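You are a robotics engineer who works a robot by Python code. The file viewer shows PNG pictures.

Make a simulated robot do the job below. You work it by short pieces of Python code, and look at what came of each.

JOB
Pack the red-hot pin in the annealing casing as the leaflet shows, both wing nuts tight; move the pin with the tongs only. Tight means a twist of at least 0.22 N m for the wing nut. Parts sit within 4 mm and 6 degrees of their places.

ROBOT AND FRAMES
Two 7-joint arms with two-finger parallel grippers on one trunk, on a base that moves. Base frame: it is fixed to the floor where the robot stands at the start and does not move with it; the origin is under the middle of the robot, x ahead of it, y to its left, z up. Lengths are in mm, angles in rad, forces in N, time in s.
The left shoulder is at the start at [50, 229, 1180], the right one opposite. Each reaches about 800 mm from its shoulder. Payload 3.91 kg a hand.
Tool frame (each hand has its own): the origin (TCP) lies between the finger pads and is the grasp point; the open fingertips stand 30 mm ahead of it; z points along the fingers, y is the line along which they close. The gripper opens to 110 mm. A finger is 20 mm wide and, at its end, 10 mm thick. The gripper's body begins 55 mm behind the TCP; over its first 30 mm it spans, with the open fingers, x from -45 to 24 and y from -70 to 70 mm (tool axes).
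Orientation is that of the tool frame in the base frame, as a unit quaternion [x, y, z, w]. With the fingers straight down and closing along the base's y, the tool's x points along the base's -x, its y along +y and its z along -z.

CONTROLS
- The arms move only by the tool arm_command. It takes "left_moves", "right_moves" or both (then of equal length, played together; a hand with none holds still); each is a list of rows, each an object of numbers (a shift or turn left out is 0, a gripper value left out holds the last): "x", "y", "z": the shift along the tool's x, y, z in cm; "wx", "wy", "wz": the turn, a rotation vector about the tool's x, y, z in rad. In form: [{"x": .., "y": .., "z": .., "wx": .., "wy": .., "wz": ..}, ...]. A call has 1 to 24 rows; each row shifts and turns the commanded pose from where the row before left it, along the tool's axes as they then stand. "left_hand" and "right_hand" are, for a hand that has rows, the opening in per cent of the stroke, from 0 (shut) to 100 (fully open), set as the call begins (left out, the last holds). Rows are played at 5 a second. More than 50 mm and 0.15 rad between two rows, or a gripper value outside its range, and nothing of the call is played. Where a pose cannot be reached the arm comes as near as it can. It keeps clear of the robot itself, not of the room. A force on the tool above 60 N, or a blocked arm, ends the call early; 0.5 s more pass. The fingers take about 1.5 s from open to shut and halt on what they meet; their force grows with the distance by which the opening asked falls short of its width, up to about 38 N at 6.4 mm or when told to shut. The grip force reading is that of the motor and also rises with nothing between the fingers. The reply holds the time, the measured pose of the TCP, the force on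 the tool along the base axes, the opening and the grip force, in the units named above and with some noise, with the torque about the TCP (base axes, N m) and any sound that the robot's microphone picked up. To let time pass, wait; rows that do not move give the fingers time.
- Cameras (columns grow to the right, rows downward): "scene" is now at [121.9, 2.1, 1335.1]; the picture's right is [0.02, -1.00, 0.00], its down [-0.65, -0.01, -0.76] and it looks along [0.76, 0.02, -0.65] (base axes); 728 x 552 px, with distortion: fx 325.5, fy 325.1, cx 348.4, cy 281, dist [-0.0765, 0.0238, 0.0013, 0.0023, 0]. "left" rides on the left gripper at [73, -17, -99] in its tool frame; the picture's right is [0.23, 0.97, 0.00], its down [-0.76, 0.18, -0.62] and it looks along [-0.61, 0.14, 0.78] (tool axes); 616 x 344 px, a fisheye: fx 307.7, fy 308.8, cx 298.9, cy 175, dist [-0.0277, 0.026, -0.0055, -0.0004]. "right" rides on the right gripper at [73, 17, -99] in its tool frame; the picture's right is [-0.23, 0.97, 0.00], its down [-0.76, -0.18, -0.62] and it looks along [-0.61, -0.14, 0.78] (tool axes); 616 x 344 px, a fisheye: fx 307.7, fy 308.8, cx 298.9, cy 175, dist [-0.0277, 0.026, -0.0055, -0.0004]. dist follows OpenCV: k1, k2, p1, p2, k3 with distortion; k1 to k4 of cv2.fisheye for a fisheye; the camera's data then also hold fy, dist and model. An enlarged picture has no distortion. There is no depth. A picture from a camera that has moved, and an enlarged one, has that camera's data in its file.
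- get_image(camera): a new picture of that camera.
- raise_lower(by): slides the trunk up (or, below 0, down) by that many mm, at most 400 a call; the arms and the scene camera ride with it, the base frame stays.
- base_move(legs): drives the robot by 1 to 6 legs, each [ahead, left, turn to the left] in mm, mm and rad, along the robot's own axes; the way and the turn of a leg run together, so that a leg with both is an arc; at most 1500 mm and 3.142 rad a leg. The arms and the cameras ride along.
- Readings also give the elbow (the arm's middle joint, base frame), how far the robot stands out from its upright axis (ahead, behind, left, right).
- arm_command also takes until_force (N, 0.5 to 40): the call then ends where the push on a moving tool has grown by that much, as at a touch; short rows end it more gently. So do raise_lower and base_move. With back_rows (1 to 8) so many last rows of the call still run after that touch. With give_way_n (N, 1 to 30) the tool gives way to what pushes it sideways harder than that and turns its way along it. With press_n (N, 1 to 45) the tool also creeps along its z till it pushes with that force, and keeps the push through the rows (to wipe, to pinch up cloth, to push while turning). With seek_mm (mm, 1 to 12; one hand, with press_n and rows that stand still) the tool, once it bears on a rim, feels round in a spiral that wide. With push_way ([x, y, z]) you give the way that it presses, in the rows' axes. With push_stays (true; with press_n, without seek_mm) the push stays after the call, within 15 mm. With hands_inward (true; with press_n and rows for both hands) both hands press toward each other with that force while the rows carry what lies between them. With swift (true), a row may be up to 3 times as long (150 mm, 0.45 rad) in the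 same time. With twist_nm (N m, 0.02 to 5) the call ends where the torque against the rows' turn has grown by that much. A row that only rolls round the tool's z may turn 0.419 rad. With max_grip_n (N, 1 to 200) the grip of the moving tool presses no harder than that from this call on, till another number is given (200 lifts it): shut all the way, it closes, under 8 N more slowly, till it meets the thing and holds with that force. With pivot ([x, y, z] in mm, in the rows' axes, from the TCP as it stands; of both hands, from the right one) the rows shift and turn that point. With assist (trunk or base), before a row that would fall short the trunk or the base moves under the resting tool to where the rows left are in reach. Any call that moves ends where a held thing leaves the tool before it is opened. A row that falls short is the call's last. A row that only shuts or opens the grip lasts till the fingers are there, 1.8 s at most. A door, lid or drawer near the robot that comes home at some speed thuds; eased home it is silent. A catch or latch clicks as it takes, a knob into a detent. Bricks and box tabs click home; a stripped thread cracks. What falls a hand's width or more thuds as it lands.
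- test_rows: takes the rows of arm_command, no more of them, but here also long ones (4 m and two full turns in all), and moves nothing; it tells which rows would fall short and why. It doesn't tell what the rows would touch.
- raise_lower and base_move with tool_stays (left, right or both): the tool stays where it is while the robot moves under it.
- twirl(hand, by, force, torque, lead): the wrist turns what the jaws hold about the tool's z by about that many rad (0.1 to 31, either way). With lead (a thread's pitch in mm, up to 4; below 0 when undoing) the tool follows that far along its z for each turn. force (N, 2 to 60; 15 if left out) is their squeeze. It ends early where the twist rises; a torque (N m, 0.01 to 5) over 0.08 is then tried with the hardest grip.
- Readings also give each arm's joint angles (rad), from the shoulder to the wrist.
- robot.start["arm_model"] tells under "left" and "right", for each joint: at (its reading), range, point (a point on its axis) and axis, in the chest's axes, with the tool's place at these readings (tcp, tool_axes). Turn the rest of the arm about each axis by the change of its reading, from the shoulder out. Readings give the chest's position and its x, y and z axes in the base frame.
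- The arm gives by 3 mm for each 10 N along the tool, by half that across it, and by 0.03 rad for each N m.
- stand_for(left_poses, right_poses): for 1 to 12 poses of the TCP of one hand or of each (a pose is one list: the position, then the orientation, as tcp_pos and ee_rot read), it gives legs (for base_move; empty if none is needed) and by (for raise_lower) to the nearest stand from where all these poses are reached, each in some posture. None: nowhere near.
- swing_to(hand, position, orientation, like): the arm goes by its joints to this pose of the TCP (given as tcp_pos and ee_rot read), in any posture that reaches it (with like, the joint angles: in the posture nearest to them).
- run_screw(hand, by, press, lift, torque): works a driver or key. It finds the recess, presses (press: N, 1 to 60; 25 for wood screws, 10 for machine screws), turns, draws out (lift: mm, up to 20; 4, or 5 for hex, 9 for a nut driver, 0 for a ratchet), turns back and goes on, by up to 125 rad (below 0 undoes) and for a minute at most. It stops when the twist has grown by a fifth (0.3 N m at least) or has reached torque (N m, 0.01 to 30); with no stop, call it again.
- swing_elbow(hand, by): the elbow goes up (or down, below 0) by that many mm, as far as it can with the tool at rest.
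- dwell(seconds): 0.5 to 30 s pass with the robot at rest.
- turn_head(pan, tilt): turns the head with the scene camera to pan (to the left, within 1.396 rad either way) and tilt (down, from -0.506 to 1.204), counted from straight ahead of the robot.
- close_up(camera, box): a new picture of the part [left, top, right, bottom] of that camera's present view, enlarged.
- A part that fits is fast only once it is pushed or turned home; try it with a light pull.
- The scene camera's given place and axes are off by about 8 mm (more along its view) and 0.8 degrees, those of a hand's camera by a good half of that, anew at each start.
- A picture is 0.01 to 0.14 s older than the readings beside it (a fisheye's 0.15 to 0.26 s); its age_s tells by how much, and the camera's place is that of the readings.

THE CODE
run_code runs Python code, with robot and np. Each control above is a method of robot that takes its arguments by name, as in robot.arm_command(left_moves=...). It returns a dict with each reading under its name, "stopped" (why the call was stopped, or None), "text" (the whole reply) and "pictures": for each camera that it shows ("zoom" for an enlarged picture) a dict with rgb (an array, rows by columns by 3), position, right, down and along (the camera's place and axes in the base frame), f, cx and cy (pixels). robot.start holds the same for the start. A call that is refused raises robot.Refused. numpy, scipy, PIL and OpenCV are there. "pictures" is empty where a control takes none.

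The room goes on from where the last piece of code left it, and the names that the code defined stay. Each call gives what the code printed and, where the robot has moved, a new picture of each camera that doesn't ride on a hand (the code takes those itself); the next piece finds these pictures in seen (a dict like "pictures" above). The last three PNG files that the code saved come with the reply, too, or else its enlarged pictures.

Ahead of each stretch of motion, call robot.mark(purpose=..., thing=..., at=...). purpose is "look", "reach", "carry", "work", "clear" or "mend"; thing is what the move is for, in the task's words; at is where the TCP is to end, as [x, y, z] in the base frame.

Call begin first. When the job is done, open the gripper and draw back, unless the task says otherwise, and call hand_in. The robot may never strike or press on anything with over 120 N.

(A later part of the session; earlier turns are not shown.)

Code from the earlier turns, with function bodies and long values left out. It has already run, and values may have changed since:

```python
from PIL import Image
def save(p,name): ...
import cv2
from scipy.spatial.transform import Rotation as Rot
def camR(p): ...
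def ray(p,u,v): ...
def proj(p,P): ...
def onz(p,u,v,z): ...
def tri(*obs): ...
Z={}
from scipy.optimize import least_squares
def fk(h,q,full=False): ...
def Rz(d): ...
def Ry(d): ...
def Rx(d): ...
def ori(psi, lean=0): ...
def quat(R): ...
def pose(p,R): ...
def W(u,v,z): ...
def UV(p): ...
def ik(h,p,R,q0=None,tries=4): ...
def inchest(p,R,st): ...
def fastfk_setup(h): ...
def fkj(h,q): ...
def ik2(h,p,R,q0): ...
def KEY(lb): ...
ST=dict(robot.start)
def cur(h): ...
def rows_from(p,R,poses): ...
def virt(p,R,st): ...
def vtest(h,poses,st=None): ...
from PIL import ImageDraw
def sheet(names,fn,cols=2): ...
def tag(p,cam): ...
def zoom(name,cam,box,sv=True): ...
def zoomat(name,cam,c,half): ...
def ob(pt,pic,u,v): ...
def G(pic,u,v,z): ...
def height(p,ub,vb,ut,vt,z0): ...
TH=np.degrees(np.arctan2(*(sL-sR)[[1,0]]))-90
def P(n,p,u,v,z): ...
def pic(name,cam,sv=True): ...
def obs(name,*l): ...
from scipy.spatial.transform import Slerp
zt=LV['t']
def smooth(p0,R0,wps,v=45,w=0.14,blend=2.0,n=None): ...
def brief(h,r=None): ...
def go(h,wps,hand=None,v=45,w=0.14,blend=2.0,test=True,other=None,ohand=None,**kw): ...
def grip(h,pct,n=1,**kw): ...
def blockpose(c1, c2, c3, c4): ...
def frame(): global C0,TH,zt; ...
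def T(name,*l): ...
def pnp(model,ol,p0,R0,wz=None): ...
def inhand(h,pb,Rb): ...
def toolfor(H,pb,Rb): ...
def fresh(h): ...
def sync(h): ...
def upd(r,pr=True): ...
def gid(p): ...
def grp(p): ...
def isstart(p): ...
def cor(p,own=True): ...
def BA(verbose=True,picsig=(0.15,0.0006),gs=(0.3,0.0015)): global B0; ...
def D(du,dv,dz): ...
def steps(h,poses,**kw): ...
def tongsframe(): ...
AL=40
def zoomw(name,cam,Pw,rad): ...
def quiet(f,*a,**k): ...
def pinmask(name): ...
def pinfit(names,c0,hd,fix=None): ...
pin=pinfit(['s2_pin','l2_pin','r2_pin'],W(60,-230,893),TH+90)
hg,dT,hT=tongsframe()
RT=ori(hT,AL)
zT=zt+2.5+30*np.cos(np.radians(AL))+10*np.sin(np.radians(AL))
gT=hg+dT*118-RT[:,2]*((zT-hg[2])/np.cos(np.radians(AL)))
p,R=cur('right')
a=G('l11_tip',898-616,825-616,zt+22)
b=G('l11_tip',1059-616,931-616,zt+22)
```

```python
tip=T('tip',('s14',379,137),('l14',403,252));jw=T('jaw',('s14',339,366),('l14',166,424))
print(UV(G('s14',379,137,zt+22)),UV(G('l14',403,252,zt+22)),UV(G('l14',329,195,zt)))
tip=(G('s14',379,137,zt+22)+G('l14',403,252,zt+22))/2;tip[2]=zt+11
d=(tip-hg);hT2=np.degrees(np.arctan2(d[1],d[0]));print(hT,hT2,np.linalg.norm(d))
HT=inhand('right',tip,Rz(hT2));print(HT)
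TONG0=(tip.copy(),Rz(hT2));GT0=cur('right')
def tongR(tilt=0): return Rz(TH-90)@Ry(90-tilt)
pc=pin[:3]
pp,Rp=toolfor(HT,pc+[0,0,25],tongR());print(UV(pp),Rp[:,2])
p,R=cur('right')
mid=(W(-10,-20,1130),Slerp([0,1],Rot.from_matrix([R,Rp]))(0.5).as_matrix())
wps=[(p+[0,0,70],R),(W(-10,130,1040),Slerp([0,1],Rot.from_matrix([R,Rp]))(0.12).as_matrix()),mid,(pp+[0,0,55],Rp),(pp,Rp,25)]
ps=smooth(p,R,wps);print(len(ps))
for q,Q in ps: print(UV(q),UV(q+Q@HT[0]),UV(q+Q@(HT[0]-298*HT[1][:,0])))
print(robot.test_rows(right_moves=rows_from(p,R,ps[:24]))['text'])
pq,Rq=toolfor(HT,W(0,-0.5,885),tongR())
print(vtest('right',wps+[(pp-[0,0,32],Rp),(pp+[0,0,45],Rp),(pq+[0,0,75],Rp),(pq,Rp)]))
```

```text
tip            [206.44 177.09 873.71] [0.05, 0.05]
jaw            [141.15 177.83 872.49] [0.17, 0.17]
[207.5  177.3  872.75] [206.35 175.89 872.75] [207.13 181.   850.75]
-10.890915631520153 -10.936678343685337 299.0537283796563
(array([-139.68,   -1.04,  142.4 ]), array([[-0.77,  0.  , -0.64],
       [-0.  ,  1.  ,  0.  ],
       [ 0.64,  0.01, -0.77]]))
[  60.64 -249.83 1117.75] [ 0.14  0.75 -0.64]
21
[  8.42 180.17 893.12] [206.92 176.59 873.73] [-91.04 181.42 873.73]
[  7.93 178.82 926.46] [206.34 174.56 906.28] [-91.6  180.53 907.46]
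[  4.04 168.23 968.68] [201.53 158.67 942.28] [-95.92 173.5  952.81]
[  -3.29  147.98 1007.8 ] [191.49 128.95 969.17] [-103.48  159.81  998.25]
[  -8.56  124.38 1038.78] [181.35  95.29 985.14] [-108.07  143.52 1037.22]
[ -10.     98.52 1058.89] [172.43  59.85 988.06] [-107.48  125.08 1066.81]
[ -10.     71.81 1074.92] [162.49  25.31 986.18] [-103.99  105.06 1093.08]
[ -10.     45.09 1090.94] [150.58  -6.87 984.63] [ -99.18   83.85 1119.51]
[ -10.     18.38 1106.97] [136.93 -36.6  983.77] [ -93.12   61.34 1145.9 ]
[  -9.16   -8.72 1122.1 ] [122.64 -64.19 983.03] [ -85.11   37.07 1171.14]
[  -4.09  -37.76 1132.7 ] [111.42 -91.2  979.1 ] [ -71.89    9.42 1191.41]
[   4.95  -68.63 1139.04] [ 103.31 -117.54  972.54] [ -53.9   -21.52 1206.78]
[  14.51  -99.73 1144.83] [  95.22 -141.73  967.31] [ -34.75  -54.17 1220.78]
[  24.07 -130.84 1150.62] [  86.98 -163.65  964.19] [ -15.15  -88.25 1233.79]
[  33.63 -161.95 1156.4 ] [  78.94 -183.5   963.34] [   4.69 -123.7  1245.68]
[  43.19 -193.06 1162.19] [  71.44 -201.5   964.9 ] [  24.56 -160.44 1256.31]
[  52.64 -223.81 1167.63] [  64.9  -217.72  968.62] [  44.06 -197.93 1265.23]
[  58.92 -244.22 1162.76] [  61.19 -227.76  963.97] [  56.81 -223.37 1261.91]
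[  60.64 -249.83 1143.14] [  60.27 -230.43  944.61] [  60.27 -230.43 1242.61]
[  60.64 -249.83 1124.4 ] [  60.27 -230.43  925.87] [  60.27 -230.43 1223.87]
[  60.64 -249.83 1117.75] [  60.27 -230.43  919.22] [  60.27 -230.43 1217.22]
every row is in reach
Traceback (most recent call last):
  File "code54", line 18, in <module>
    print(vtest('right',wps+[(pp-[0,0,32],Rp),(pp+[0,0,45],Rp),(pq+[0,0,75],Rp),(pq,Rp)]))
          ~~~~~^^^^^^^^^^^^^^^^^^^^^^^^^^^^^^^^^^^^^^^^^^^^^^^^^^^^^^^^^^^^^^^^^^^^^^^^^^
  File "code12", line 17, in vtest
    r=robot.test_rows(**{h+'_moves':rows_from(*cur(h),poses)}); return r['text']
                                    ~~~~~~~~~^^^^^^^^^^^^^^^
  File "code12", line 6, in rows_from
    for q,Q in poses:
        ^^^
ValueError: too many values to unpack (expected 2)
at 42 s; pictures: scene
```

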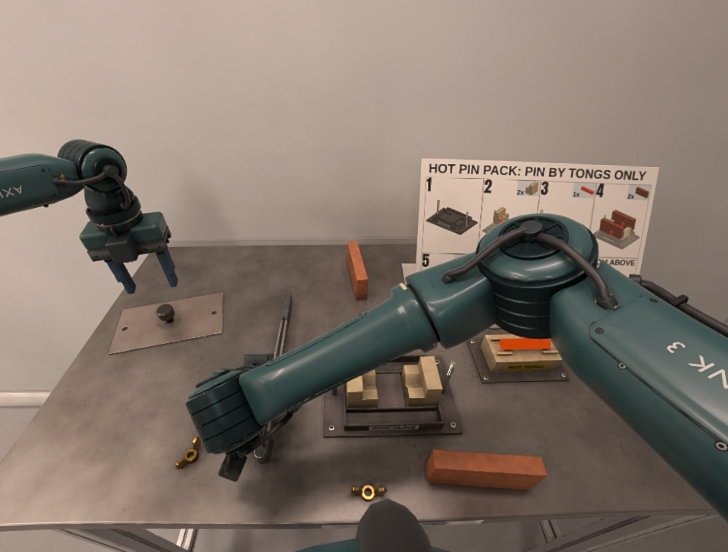

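```python
w2=[x[:2] for x in wps]
print(vtest('right',w2+[(pp-[0,0,32],Rp),(pp+[0,0,45],Rp),(pq+[0,0,75],Rp),(pq,Rp)]))
robot.mark(purpose='carry',thing='tongs, to the pin',at=list(map(float,pp)))
r=go('right',wps)
pic('R15','right');zoomw('s15','scene',pc+[0,0,20],70);save(Z['s15'],'a.png');zoomw('r15','right',pc+[0,0,20],60);save(Z['r15'],'b.png')
```

```text
every row is in reach
rows 21
right t 46.4 pos [ 746.29 -354.59 1118.35] uv [  62.52 -251.18 1118.35] psi -100.44 z [0.142, 0.753, -0.643] F [0.6, -1.1, -2.7] T [-0.05, 0.0, -0.01] gap 12.9 grip 38.3 q [1.29, 1.08, -0.976, 1.44, -0.911, 1.613, -1.19]
["right joints allow a turn about the tool's z of: [4.363, -1.92]"]
at 46 s; pictures: scene, R15.png, a.png, b.png
```

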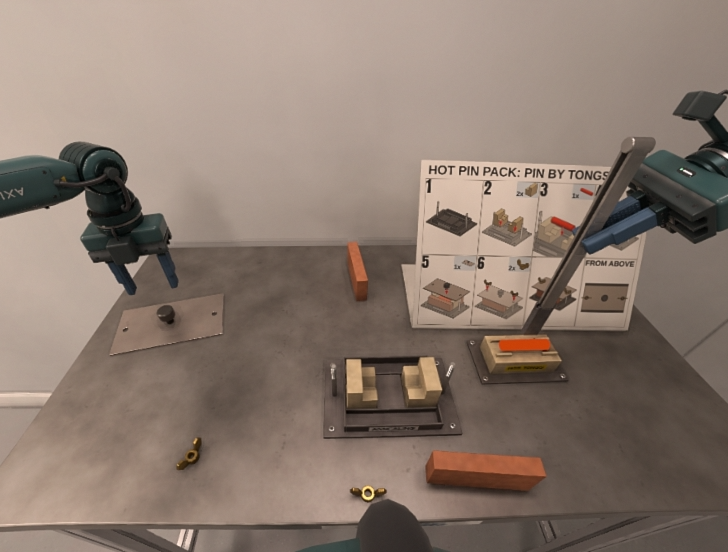

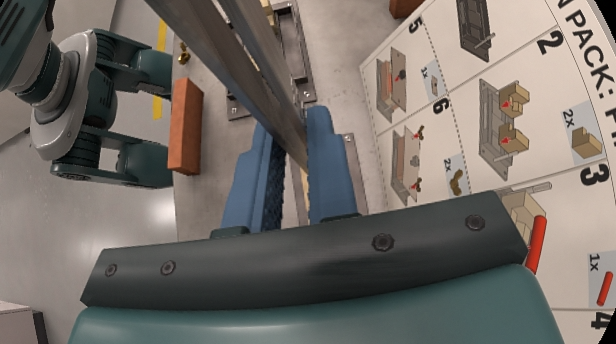

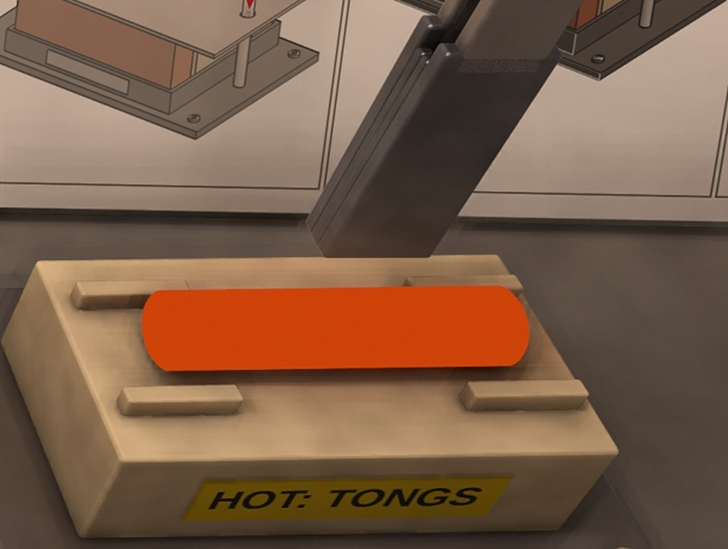

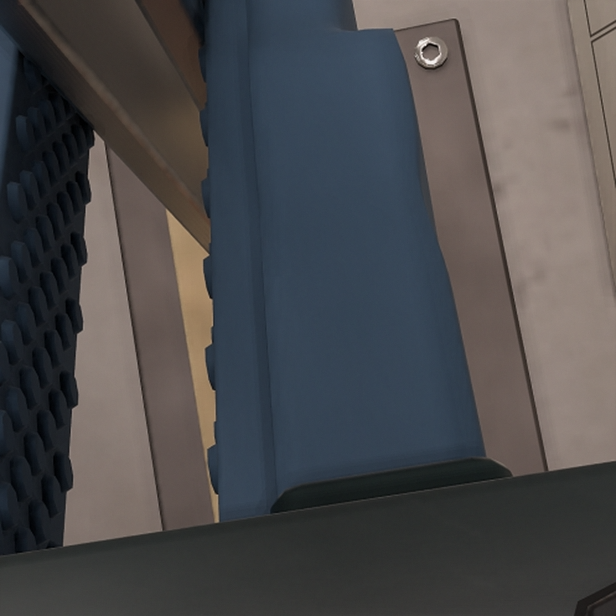

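```python
r=upd(robot.dwell(seconds=0.6),False);print(r['right_wrist_force'],r['right_wrist_torque'],r['left_wrist_force'])
def tongpose():
    p,R=cur('right');return p+R@HT[0],R@HT[1]
tp,tR=tongpose();print(UV(tp))
zoomw('l15','left',pc+[0,0,20],60);zoomw('s15','scene',pc+[0,0,20],55)
def overlay(name,segs,fn=None,col=(0,255,0)):
    im=Image.fromarray(Z[name]['rgb'].copy());d=ImageDraw.Draw(im);c=cor(name)
    for s in segs:
        q=proj(c,s);d.line([tuple(x) for x in q],fill=col,width=1)
    if fn: im.save(fn)
    return im
def box(c,R,lo,hi):
    v=np.array([[x,y,z] for x in(lo[0],hi[0]) for y in(lo[1],hi[1]) for z in(lo[2],hi[2])])@R.T+c
    return [v[[i,j]] for i in range(8) for j in range(i) if bin(i^j).count('1')==1]
sg=box(tp,tR,(-66,-5.3,-11),(0,5.3,11))+box(pc,Rz(TH+90),(-40,-9,0),(40,9,0))
overlay('l15',sg,'a.png');overlay('s15',sg,'b.png');
```

```text
[-0.3, 0.7, -1.2] [-0.04, 0.0, 0.01] [0.7, 0.0, 0.6]
[  62.39 -231.8   919.92]
at 47 s; pictures: scene, a.png, b.png
```

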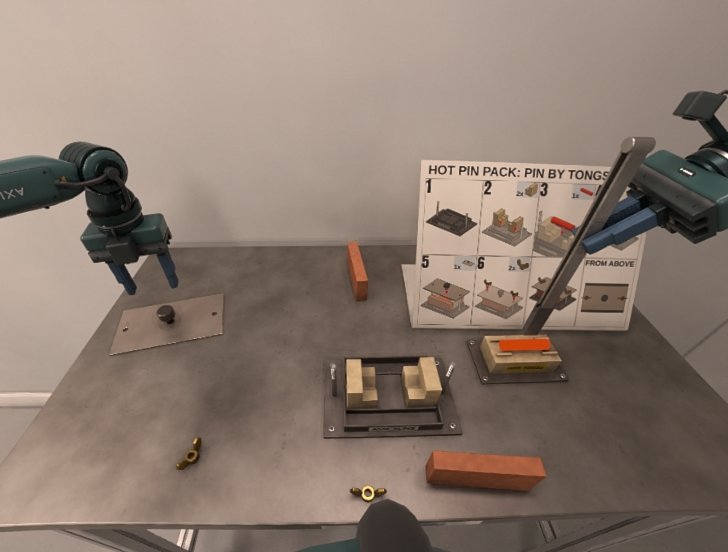

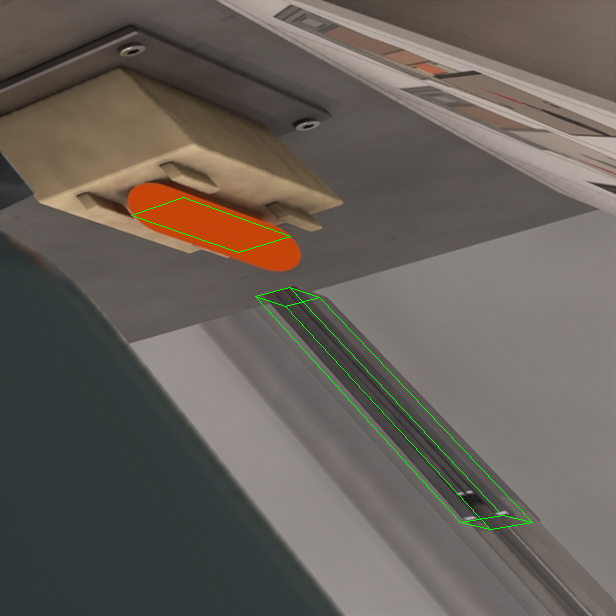

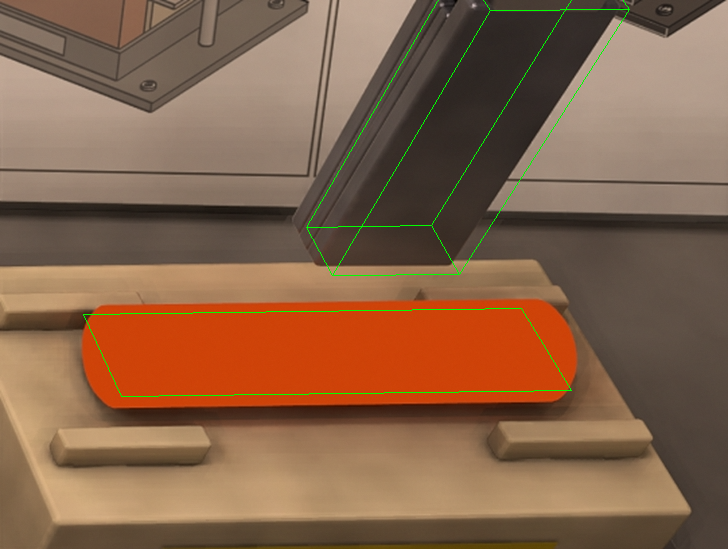

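```python
a=T('tip',('s15',373,242.5),('l15',296,297))
p,R=cur('right');HT=(R.T@(a-p),HT[1]);print(HT[0])
pp,Rp=toolfor(HT,pc+[0,0,13],tongR())
robot.mark(purpose='reach',thing='red-hot pin, with the tongs',at=list(map(float,pp-[0,0,19])))
r=go('right',[(pp,Rp)],v=8,blend=1,hand=25.5)
print(UV(tongpose()[0]))
zoomw('l16','left',pc+[0,0,20],60);zoomw('s16','scene',pc+[0,0,20],55)
tp,tR=tongpose();sg=box(tp,tR,(-66,-20,-11),(0,20,11))+box(pc,Rz(TH+90),(-40,-9,0),(40,9,0))
overlay('l16',sg,'a.png');overlay('s16',sg,'b.png');
```

```text
tip            [  64.42 -231.08  920.35] [0.42, 0.42]
[-138.89    0.98  142.69]
rows 3
right t 48.6 pos [ 743.07 -352.61 1104.59] uv [  59.   -249.79 1104.59] psi -100.02 z [0.137, 0.755, -0.642] F [0.4, -0.3, -1.9] T [-0.03, 0.01, 0.0] gap 22.0 grip 2.1 q [1.285, 1.103, -1.016, 1.459, -0.892, 1.583, -1.22]
["right joints allow a turn about the tool's z of: [4.363, -1.92]"]
[  61.07 -229.47  906.51]
at 49 s; pictures: scene, a.png, b.png
```

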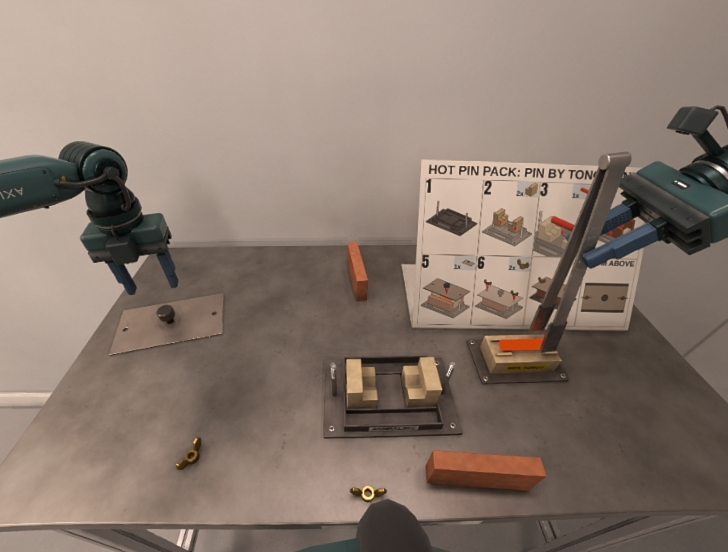

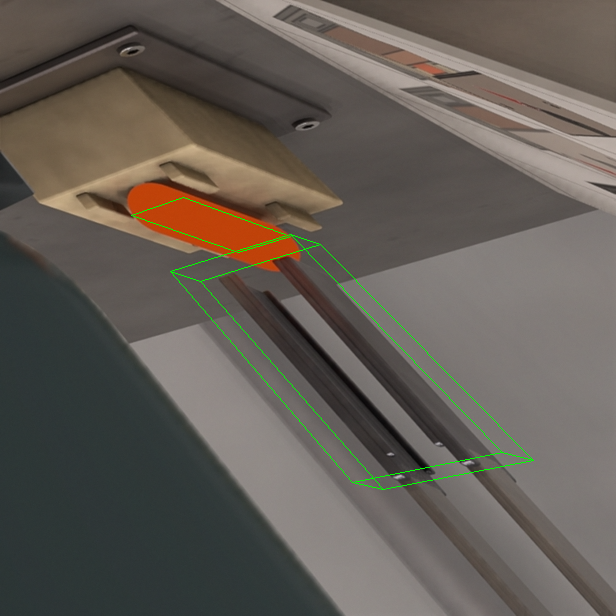

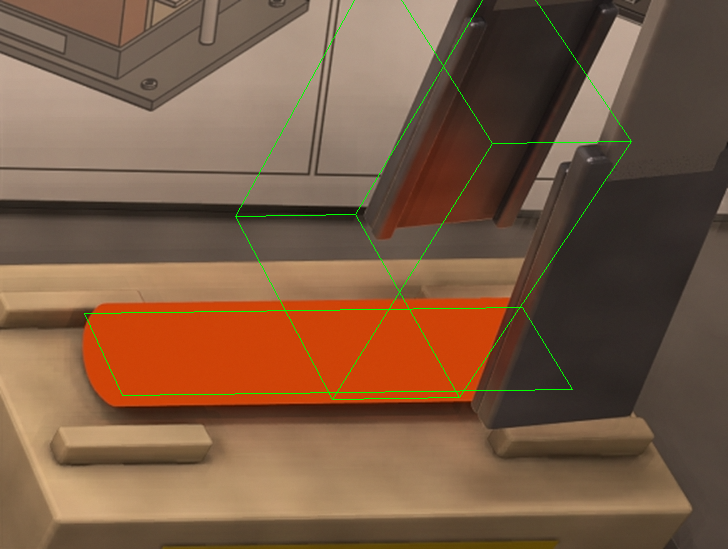

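```python
r=upd(robot.dwell(seconds=0.5),False);brief('right')
zoomw('l17','left',pc+[0,0,30],60);zoomw('s17','scene',pc+D(0,-20,25),55);save(Z['l17'],'a.png');save(Z['s17'],'b.png')
p,R=cur('right');zoomw('s17g','scene',p+[0,0,10],90);save(Z['s17g'],'c.png')
T('near tip',('s16',482,418),('l16',228,279));T('far tip',('s16',374,229),('l16',283,260));T('near top',('s16',592,155),('l16',399,477))
```

```text
right t 49.4 pos [ 743.3  -352.63 1104.97] uv [  59.23 -249.77 1104.97] psi -100.03 z [0.137, 0.754, -0.643] F [0.6, 0.9, -1.3] T [-0.05, 0.01, 0.07] gap 27.1 grip 2.5 q [1.286, 1.101, -1.016, 1.459, -0.894, 1.585, -1.218]
near tip       [  44.08 -248.66  902.91] [4.3, 4.3]
far tip        [  70.88 -236.72  910.7 ] [2.78, 2.78]
near top       [  45.67 -239.61  968.1 ] [2.94, 2.94]
at 49 s; pictures: scene, a.png, b.png, c.png
```

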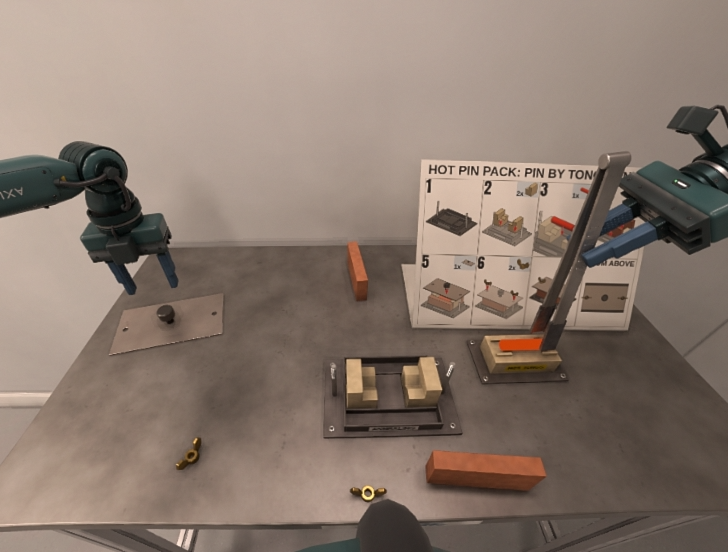

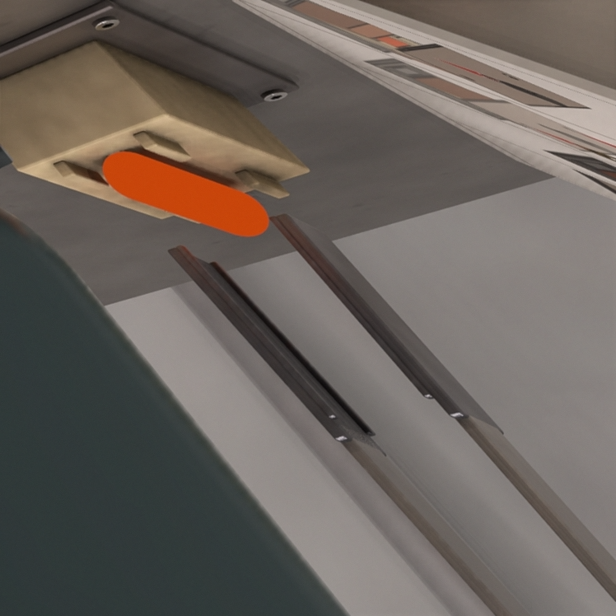

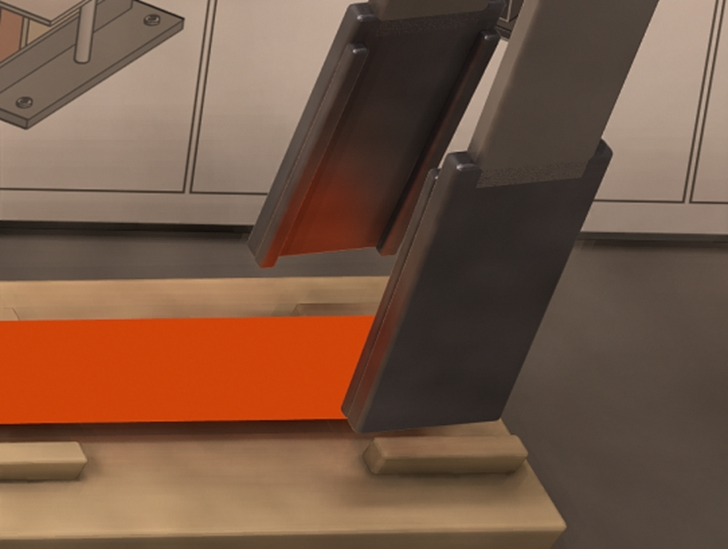

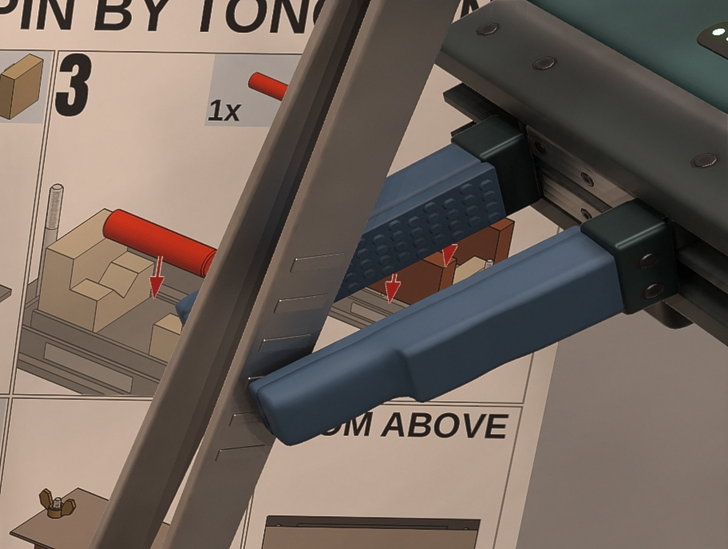

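```python
n1=T('near tip',('s17',351,422),('l17',177,248));f1=T('far tip',('s17',257,254),('l17',280,215));n2=T('near top',('s17',459,158),('l17',342,438));f2=T('far top',('s17',359,8),('l17',457,414))
def tongs_from(n1,f1,n2,f2):
    # points on the +v (under) edge of the two jaws
    x=(n1+f1-n2-f2);x/=np.linalg.norm(x);y=cur('right')[1][:,1].copy();y-=x*(x@y);y/=np.linalg.norm(y);z=np.cross(x,y)
    tp=(n1+f1)/2+11*z;R=np.stack([x,y,z],1);print('tip',UV(tp),'tilt',np.degrees(np.arcsin((Rz(-TH)@x)[:2])),'c2c',np.linalg.norm(n1-f1));return tp,R
tp,tR=tongs_from(n1,f1,n2,f2);H2=inhand('right',tp,tR);print(H2,HT)
p,R=cur('right')
for x in(-10,10): print('pad corner in tongs frame',tR.T@(p+R@[x,0,30]-tp)+[298,0,0], HT[1].T@(np.array([x,0,30])-HT[0])+[298,0,0])
print(proj(cor('s17g'),[p+R@[10,-13.5,30],p+R@[-10,-13.5,30],p+R@[10,-13.5,27],p+R@[-10,-13.5,27]]))
```

```text
near tip       [  40.53 -243.68  906.14] [0.71, 0.71]
far tip        [  77.   -243.95  905.87] [0.39, 0.39]
near top       [  42.65 -234.9   971.02] [0.03, 0.03]
far top        [  75.32 -234.75  970.81] [0.12, 0.12]
tip [  58.76 -254.71  907.51] tilt [-0.19 -7.89] c2c 36.46821456013887
(array([-154.48,   -1.48,  123.08]), array([[-0.85, -0.01, -0.53],
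       [-0.01,  1.  ,  0.  ],
       [ 0.53,  0.  , -0.85]])) (array([-138.89,    0.98,  142.69]), array([[-0.77,  0.  , -0.64],
       [-0.  ,  1.  ,  0.  ],
       [ 0.64,  0.01, -0.77]]))
pad corner in tongs frame [126.14   0.05   2.09] [126.83  -1.51   3.55]
pad corner in tongs frame [109.2   -0.09  -8.53] [111.5  -1.5  -9.3]
[[241.32 381.32]
 [259.76 426.  ]
 [253.48 375.41]
 [271.66 420.39]]
at 49 s; pictures: none, as the robot has not moved
```

```python
HT=H2
p,R=cur('right');tgt=pc+D(0,-0.8,-5.5);dlt=tgt-tp
r=go('right',[(p+dlt+[0,0,8],R),(p+dlt,R,4)],v=7,blend=1.5)
print(UV(tongpose()[0]))
zoomw('l18','left',pc+[0,0,25],60);zoomw('s18','scene',pc+D(0,0,25),60);save(Z['l18'],'a.png');save(Z['s18'],'b.png')
```

```text
rows 7
right t 51.6 pos [ 748.59 -330.28 1086.47] uv [  60.56 -226.84 1086.47] psi -99.96 z [0.135, 0.756, -0.64] F [0.1, 0.7, -0.2] T [0.01, -0.01, -0.02] gap 31.5 grip 2.2 q [1.243, 1.082, -1.026, 1.515, -0.913, 1.508, -1.203]
["right joints allow a turn about the tool's z of: [4.363, -1.92]"]
[  59.86 -231.21  889.  ]
at 52 s; pictures: scene, a.png, b.png
```

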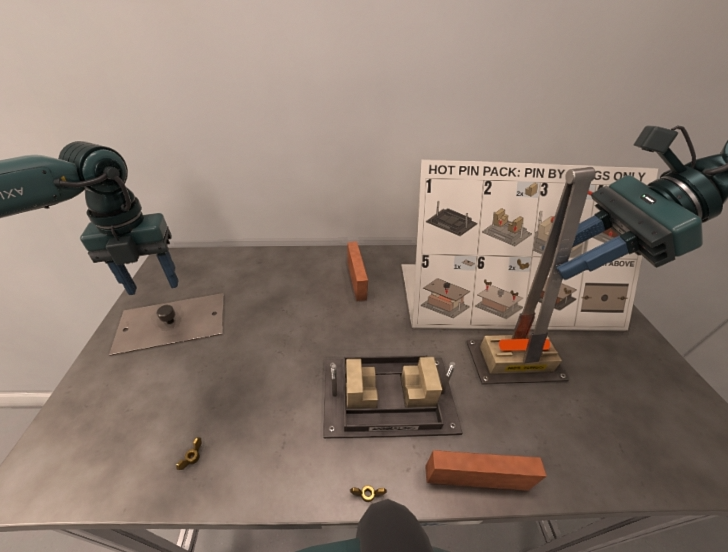

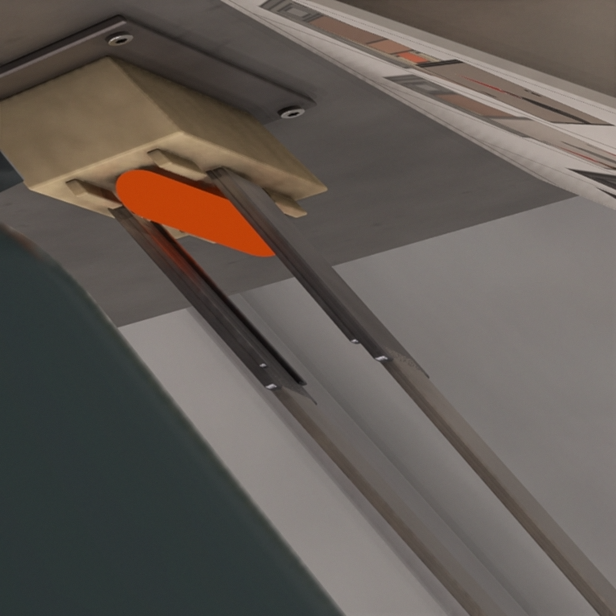

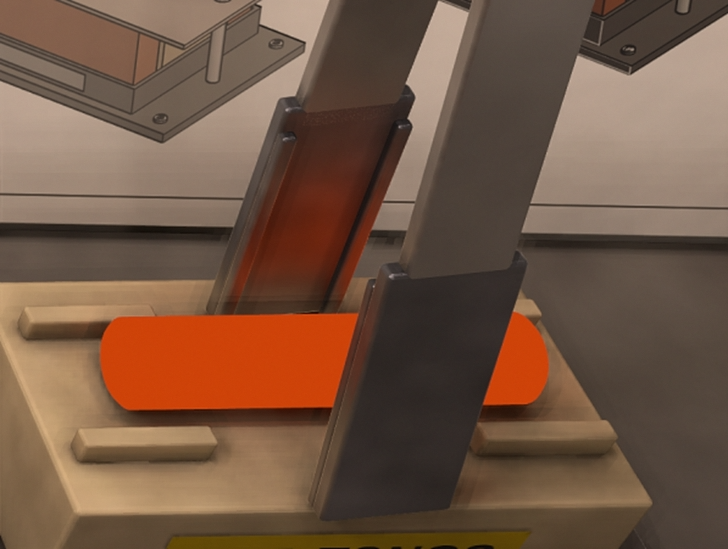

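```python
n1=T('near tip',('s18',317,511),('l18',118,208));f1=T('far tip',('s18',214,318),('l18',216,171));n2=T('near top',('s18',392,269),('l18',271,386));f2=T('far top',('s18',288,103),('l18',380,357))
tp,tR=tongs_from(n1,f1,n2,f2);print(UV(pc));H3=inhand('right',tp,tR);print(H3[0],HT[0])
```

```text
near tip       [  36.96 -224.91  883.62] [3.74, 3.74]
far tip        [  77.11 -219.03  886.84] [0.45, 0.45]
near top       [  40.89 -214.68  949.3 ] [1.79, 1.79]
far top        [  76.23 -209.84  951.18] [0.37, 0.37]
tip [  57.04 -232.85  886.86] tilt [-1.33 -8.49] c2c 40.70507920403082
[  60.27 -230.43  894.22]
[-157.16   -4.32  123.19] [-154.48   -1.48  123.08]
at 52 s; pictures: none, as the robot has not moved
```

```python
r=upd(robot.dwell(seconds=0.5),False);brief('right')
zoomw('l19','left',pc+[0,0,25],60);zoomw('s19','scene',pc+D(0,0,25),60);save(Z['l19'],'a.png');save(Z['s19'],'b.png')
p,R=cur('right');zoomw('s19g','scene',p+[0,0,10],70);save(Z['s19g'],'c.png')
```

```text
right t 52.1 pos [ 748.69 -330.12 1086.26] uv [  60.63 -226.67 1086.26] psi -99.95 z [0.135, 0.756, -0.641] F [-1.1, 1.0, -1.0] T [0.03, 0.0, 0.02] gap 27.4 grip 3.2 q [1.243, 1.082, -1.026, 1.517, -0.915, 1.508, -1.203]
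at 52 s; pictures: scene, a.png, b.png, c.png
```

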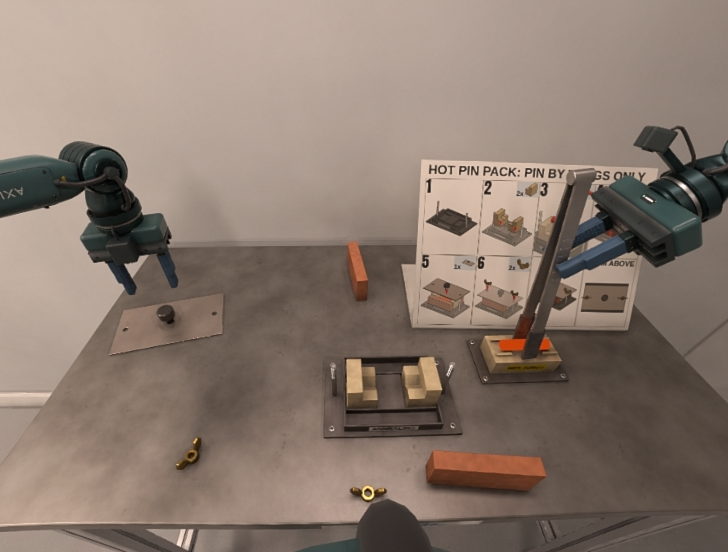

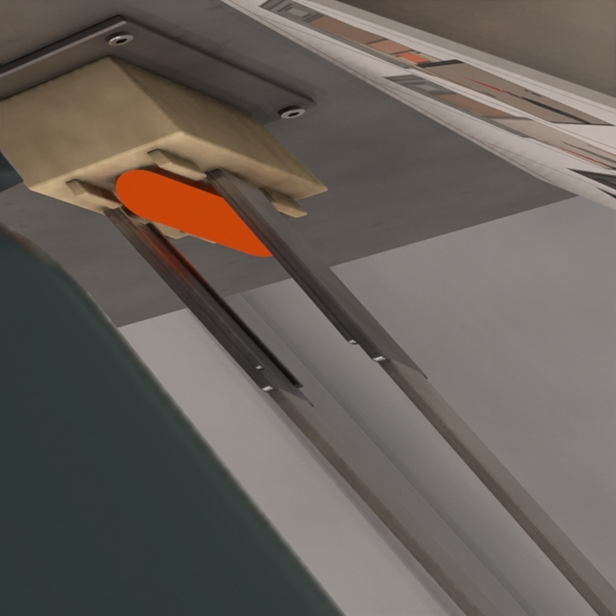

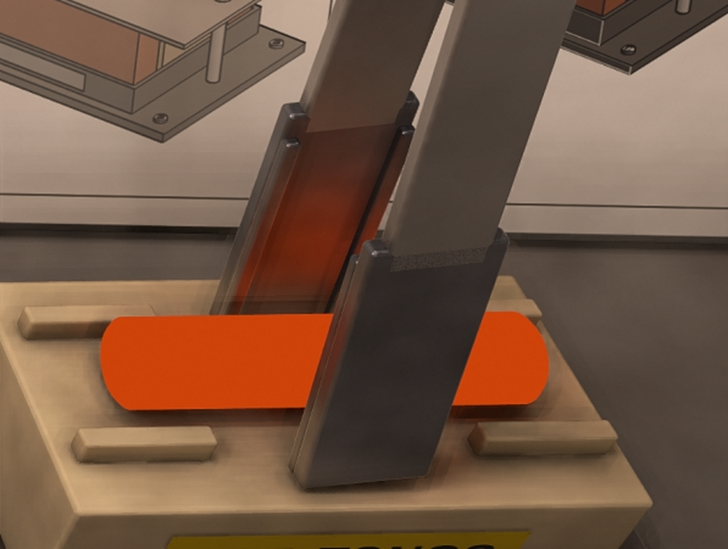

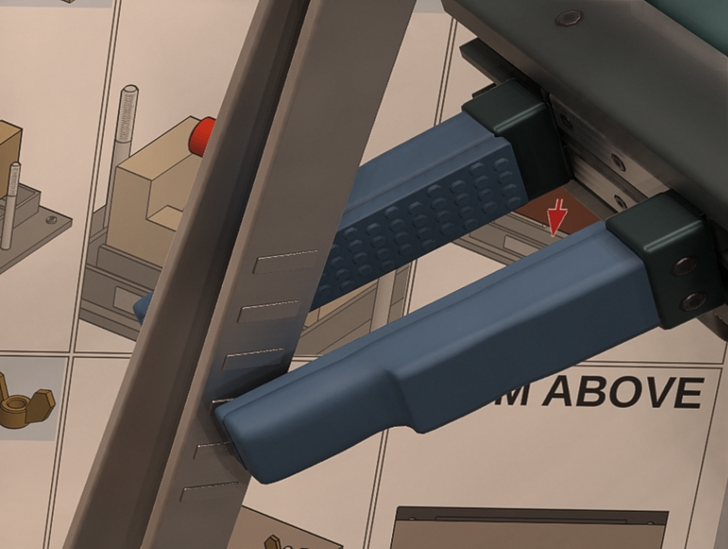

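```python
n1=T('near tip',('s19',298,479),('l19',114,210));f1=T('far tip',('s19',216,322),('l19',214,172));n2=T('near top',('s19',376,246),('l19',266,388));f2=T('far top',('s19',294,109),('l19',378,357))
tp,tR=tongs_from(n1,f1,n2,f2);print(UV(pc));H3=inhand('right',tp,tR);print(H3[0],HT[0])
pin2=pinfit(['s2_pin','l15','r2_pin'],pc,TH+90)
```

```text
near tip       [  38.72 -219.7   887.26] [0.99, 0.99]
far tip        [  76.22 -219.14  886.73] [0.52, 0.52]
near top       [  41.68 -210.59  951.72] [0.24, 0.24]
far top        [  75.39 -210.88  950.61] [0.19, 0.19]
tip [  57.47 -230.32  888.47] tilt [-0.94 -7.7 ] c2c 37.51419135746004
[  60.27 -230.43  894.22]
[-154.21   -3.96  123.88] [-154.48   -1.48  123.08]
pin [ 747.87 -333.76  894.7 ] [  60.45 -230.39  894.7 ] hd-TH 90.07578730464147 pitch -0.015680202009115882 L,r [78.74  8.74] rms 0.35348267526527777
at 52 s; pictures: none, as the robot has not moved
```

```python
robot.mark(purpose='work',thing='tongs, squeezing the red-hot pin',at=list(map(float,cur('right')[0])))
r=grip('right',0)
if ST['right_gripper_force']<30: r=upd(robot.dwell(seconds=0.5),False);brief('right')
zoomw('l20','left',pc+[0,0,25],60);zoomw('s20','scene',pc+D(0,0,25),60);save(Z['l20'],'a.png');save(Z['s20'],'b.png')
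p,R=cur('right');zoomw('s20g','scene',p+[0,0,10],70);save(Z['s20g'],'c.png')
```

```text
right t 52.9 pos [ 748.68 -329.99 1086.23] uv [  60.6  -226.54 1086.23] psi -99.95 z [0.136, 0.756, -0.641] F [0.3, -0.5, -1.2] T [-0.02, -0.01, 0.0] gap 21.1 grip 37.7 q [1.243, 1.082, -1.026, 1.517, -0.915, 1.508, -1.203]
["right joints allow a turn about the tool's z of: [4.363, -1.92]"]
at 53 s; pictures: scene, a.png, b.png, c.png
```

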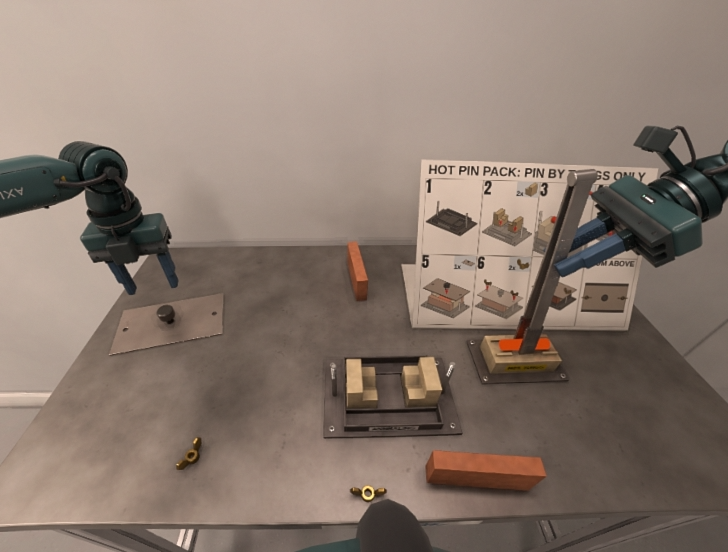

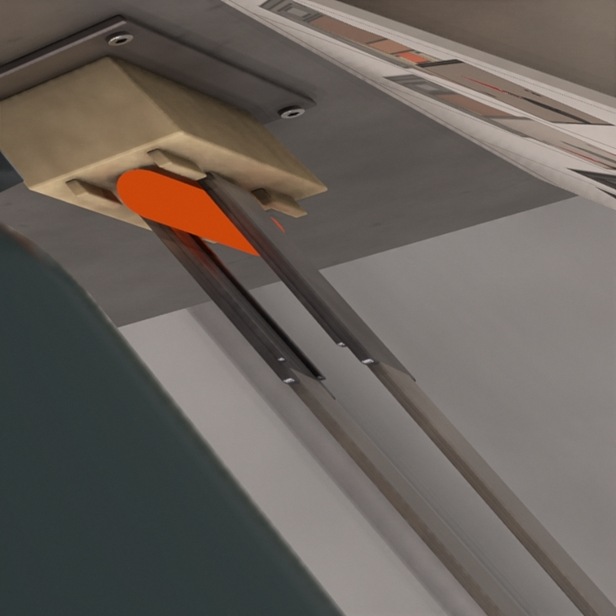

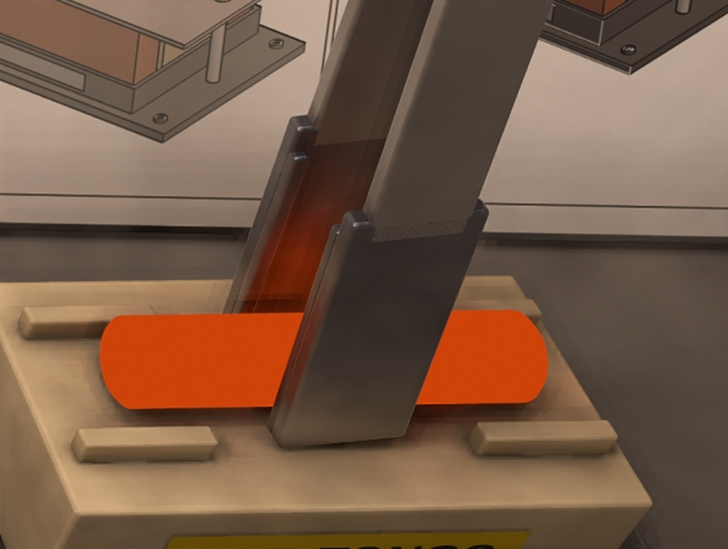

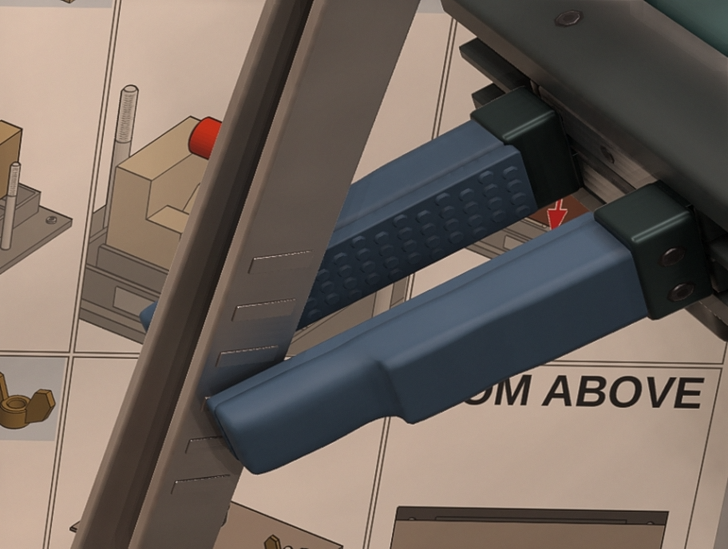

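```python
pin=pinfit(['s20','l20'],pc,TH+90,fix=(79,8.85));HP=inhand('right',pin[:3],Rz(pin[3]))
pq,Rq=toolfor(HP,W(-0.7,-0.6,892),Rz(TH+90));print(UV(pq))
robot.mark(purpose='carry',thing='red-hot pin, in the tongs',at=list(map(float,pq)))
p,R=cur('right')
r=go('right',[(p+[0,0,25],R)],v=10,blend=2)
p,R=cur('right');e=p+R@HP[0]
zoomw('l21','left',e+[0,0,10],60);zoomw('s21','scene',e,60);save(Z['l21'],'a.png');save(Z['s21'],'b.png');print(UV(e))
pin=pinfit(['s21','l21'],e,TH+90,fix=(79,8.85))
```

```text
pin [ 745.08 -332.88  893.81] [  57.55 -230.01  893.81] hd-TH 85.08176282708193 pitch -1.9036602851535365 L,r [80.  9.] rms 3.3251997914217206
[   2.03    3.12 1084.42]
rows 5
right t 54.3 pos [ 747.16 -330.24 1111.46] uv [  59.14 -227.05 1111.46] psi -99.95 z [0.135, 0.756, -0.641] F [-0.6, -0.1, -4.1] T [-0.07, -0.01, -0.02] gap 21.1 grip 37.8 q [1.288, 1.077, -1.007, 1.511, -0.906, 1.548, -1.155]
["right joints allow a turn about the tool's z of: [4.363, -1.92]"]
[  55.91 -230.47  919.04]
pin [ 743.5  -333.12  918.7 ] [  56.04 -230.53  918.7 ] hd-TH 84.52686247555806 pitch -1.810720180012833 L,r [80.  9.] rms 3.386322398348699
at 54 s; pictures: scene, a.png, b.png
```

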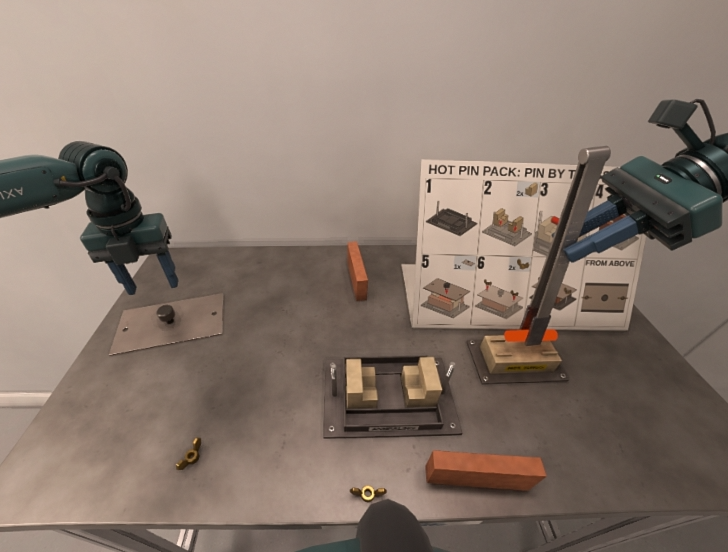

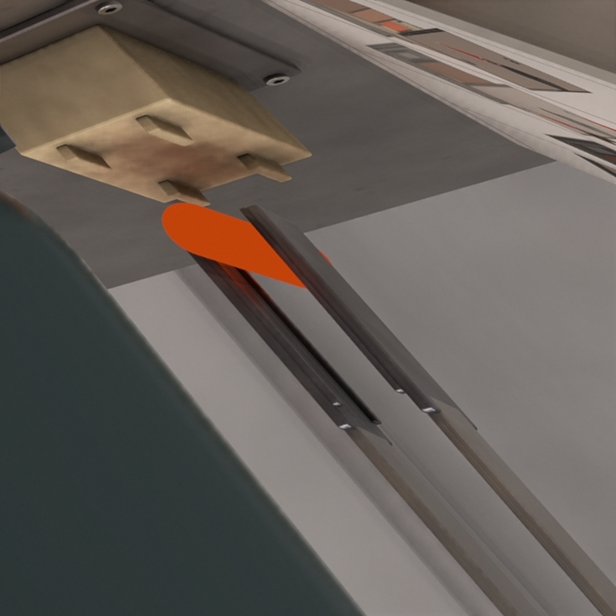

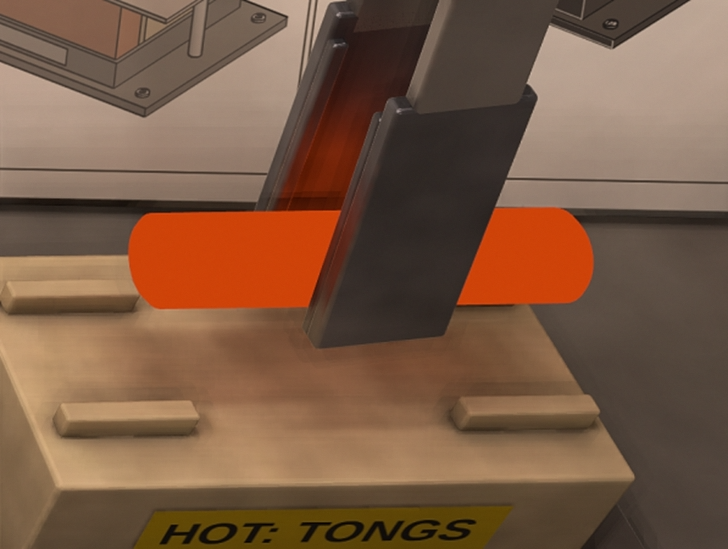

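```python
pg,Rg=Z['s20']['tcp']['right'];pc2=W(60.6,-230.3,894.5)
HP=(Rg.T@(pc2-pg),Rg.T@Rz(TH+90))
p,R=cur('right');e=p+R@HP[0]
def pinfit1(name,c0,z=None):
    m=pinmask(name);n,lab,stt,_=cv2.connectedComponentsWithStats(m);keep=[i for i in range(1,n) if stt[i,4]>0.15*stt[1:,4].max()]
    ys,xs=np.nonzero(np.isin(lab,keep));pts=np.c_[xs,ys].astype(float);c=cor(name)
    a=np.linspace(0,2*np.pi,60);ang=np.linspace(0,2*np.pi,48,endpoint=False);dirs=np.c_[np.cos(ang),np.sin(ang)]
    ring=np.c_[0*a,8.85*np.cos(a),8.85*np.sin(a)];M=np.vstack([ring+[39.5,0,0],ring-[39.5,0,0]]);sup=(pts@dirs.T).max(0)+.5
    f=lambda x:((proj(c,M@Rz(x[2]).T+[x[0],x[1],c0[2]])@dirs.T).max(0)-sup)*np.linalg.norm(c0-c['position'])/c['f']
    r=least_squares(f,[c0[0],c0[1],TH+90],loss='soft_l1',f_scale=.3);print('pin1',UV([r.x[0],r.x[1],c0[2]]),r.x[2]-TH,'rms',np.sqrt(np.mean(f(r.x)**2)),'expected',UV(c0));return r.x
pinfit1('s21',e);pinfit1('s19',pc2)
pq,Rq=toolfor(HP,W(-0.7,-0.6,892),Rz(TH+90));print(UV(pq))
off=pq-W(-0.7,-0.6,892)
robot.mark(purpose='carry',thing='red-hot pin, in the tongs',at=list(map(float,pq)))
r=go('right',[(W(58,-200,958)+off,Rq),(W(35,-70,962)+off,Rq),(W(0,-2,950)+off,Rq),(pq+[0,0,32],Rq,14)],v=25,blend=2.5)
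p,R=cur('right');e=p+R@HP[0]
zoomw('s22','scene',e-[0,0,15],85);save(Z['s22'],'b.png');pic('R22','right');pinfit1('s22',e)
```

```text
pin1 [  59.   -230.8   919.73] 90.28733500494272 rms 0.23808342201138244 expected [  58.96 -230.77  919.73]
pin1 [  59.92 -230.37  894.5 ] 90.15413927410177 rms 0.1856631593570985 expected [  60.6 -230.3  894.5]
[  -0.7     3.16 1083.73]
rows 15
right t 57.6 pos [ 728.76  -91.71 1116.73] uv [  -0.43    4.65 1116.73] psi -99.93 z [0.135, 0.756, -0.641] F [0.0, -0.3, -4.0] T [-0.03, 0.0, -0.01] gap 21.1 grip 37.6 q [1.401, 0.798, -1.166, 1.995, -1.159, 1.096, -0.515]
["right joints allow a turn about the tool's z of: [4.538, -2.618]"]
pin1 [ -0.24   0.42 925.  ] 89.79067587546811 rms 0.2638378315228239 expected [ -0.44   0.86 925.  ]
at 58 s; pictures: scene, b.png, R22.png
```

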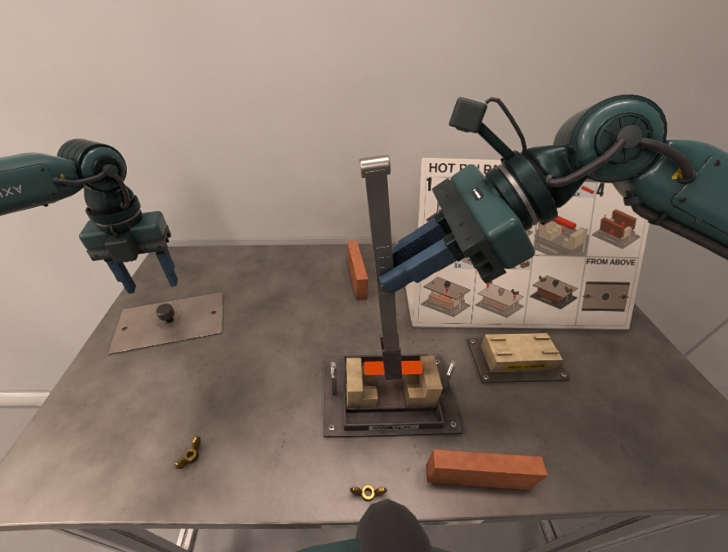

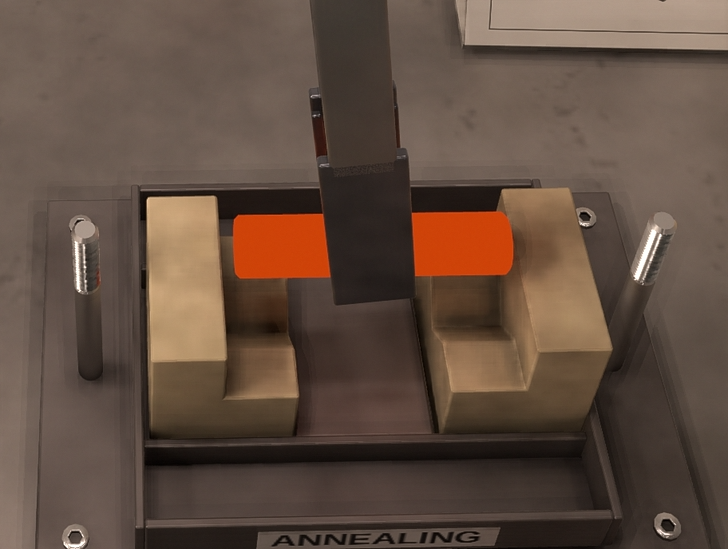

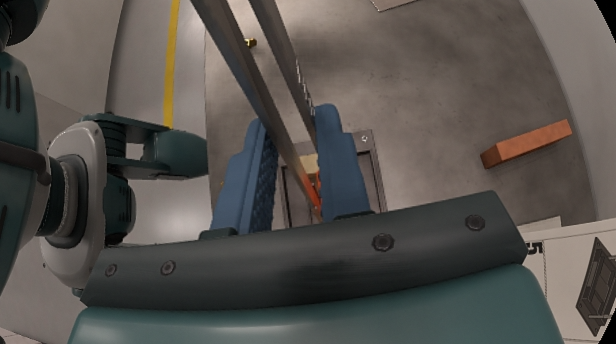

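```python
p,R=cur('right');e=p+R@HP[0]
d=W(-0.8,-0.1,891)-e
r=go('right',[(p+d+[0,0,6],R)],v=10,blend=1.5)
p,R=cur('right');e=p+R@HP[0];print(UV(e));d=W(-0.8,-0.1,888.5)-e;d[:2]*=0.7
r=steps('right',[(p+d*[1,1,k/4],R) for k in range(1,5)],until_force=3)
p,R=cur('right');e=p+R@HP[0];print(UV(e))
zoomw('s23','scene',e,70);save(Z['s23'],'b.png');pinfit1('s23',e)
```

```text
rows 5
right t 58.9 pos [ 728.13  -93.43 1087.6 ] uv [  -0.76    2.85 1087.6 ] psi -99.96 z [0.136, 0.755, -0.642] F [0.4, 0.7, -3.8] T [-0.05, -0.01, -0.01] gap 21.1 grip 37.6 q [1.344, 0.815, -1.189, 2.011, -1.197, 1.059, -0.552]
["right joints allow a turn about the tool's z of: [4.712, -2.443]"]
[ -0.79  -1.16 895.88]
right t 60.0 pos [ 729.48  -91.27 1082.98] uv [   0.2     5.21 1082.98] psi -99.89 z [0.136, 0.755, -0.642] F [0.4, 0.4, -1.0] T [-0.06, -0.05, 0.07] gap 21.1 grip 37.4 q [1.332, 0.813, -1.196, 2.014, -1.211, 1.049, -0.555]
["right joints allow a turn about the tool's z of: [4.712, -2.443]"]
[  0.47   1.22 891.25]
pin1 [ -0.24  -0.02 891.25] 89.92146357953881 rms 0.2397027012497534 expected [  0.47   1.22 891.25]
at 60 s; pictures: scene, b.png
```

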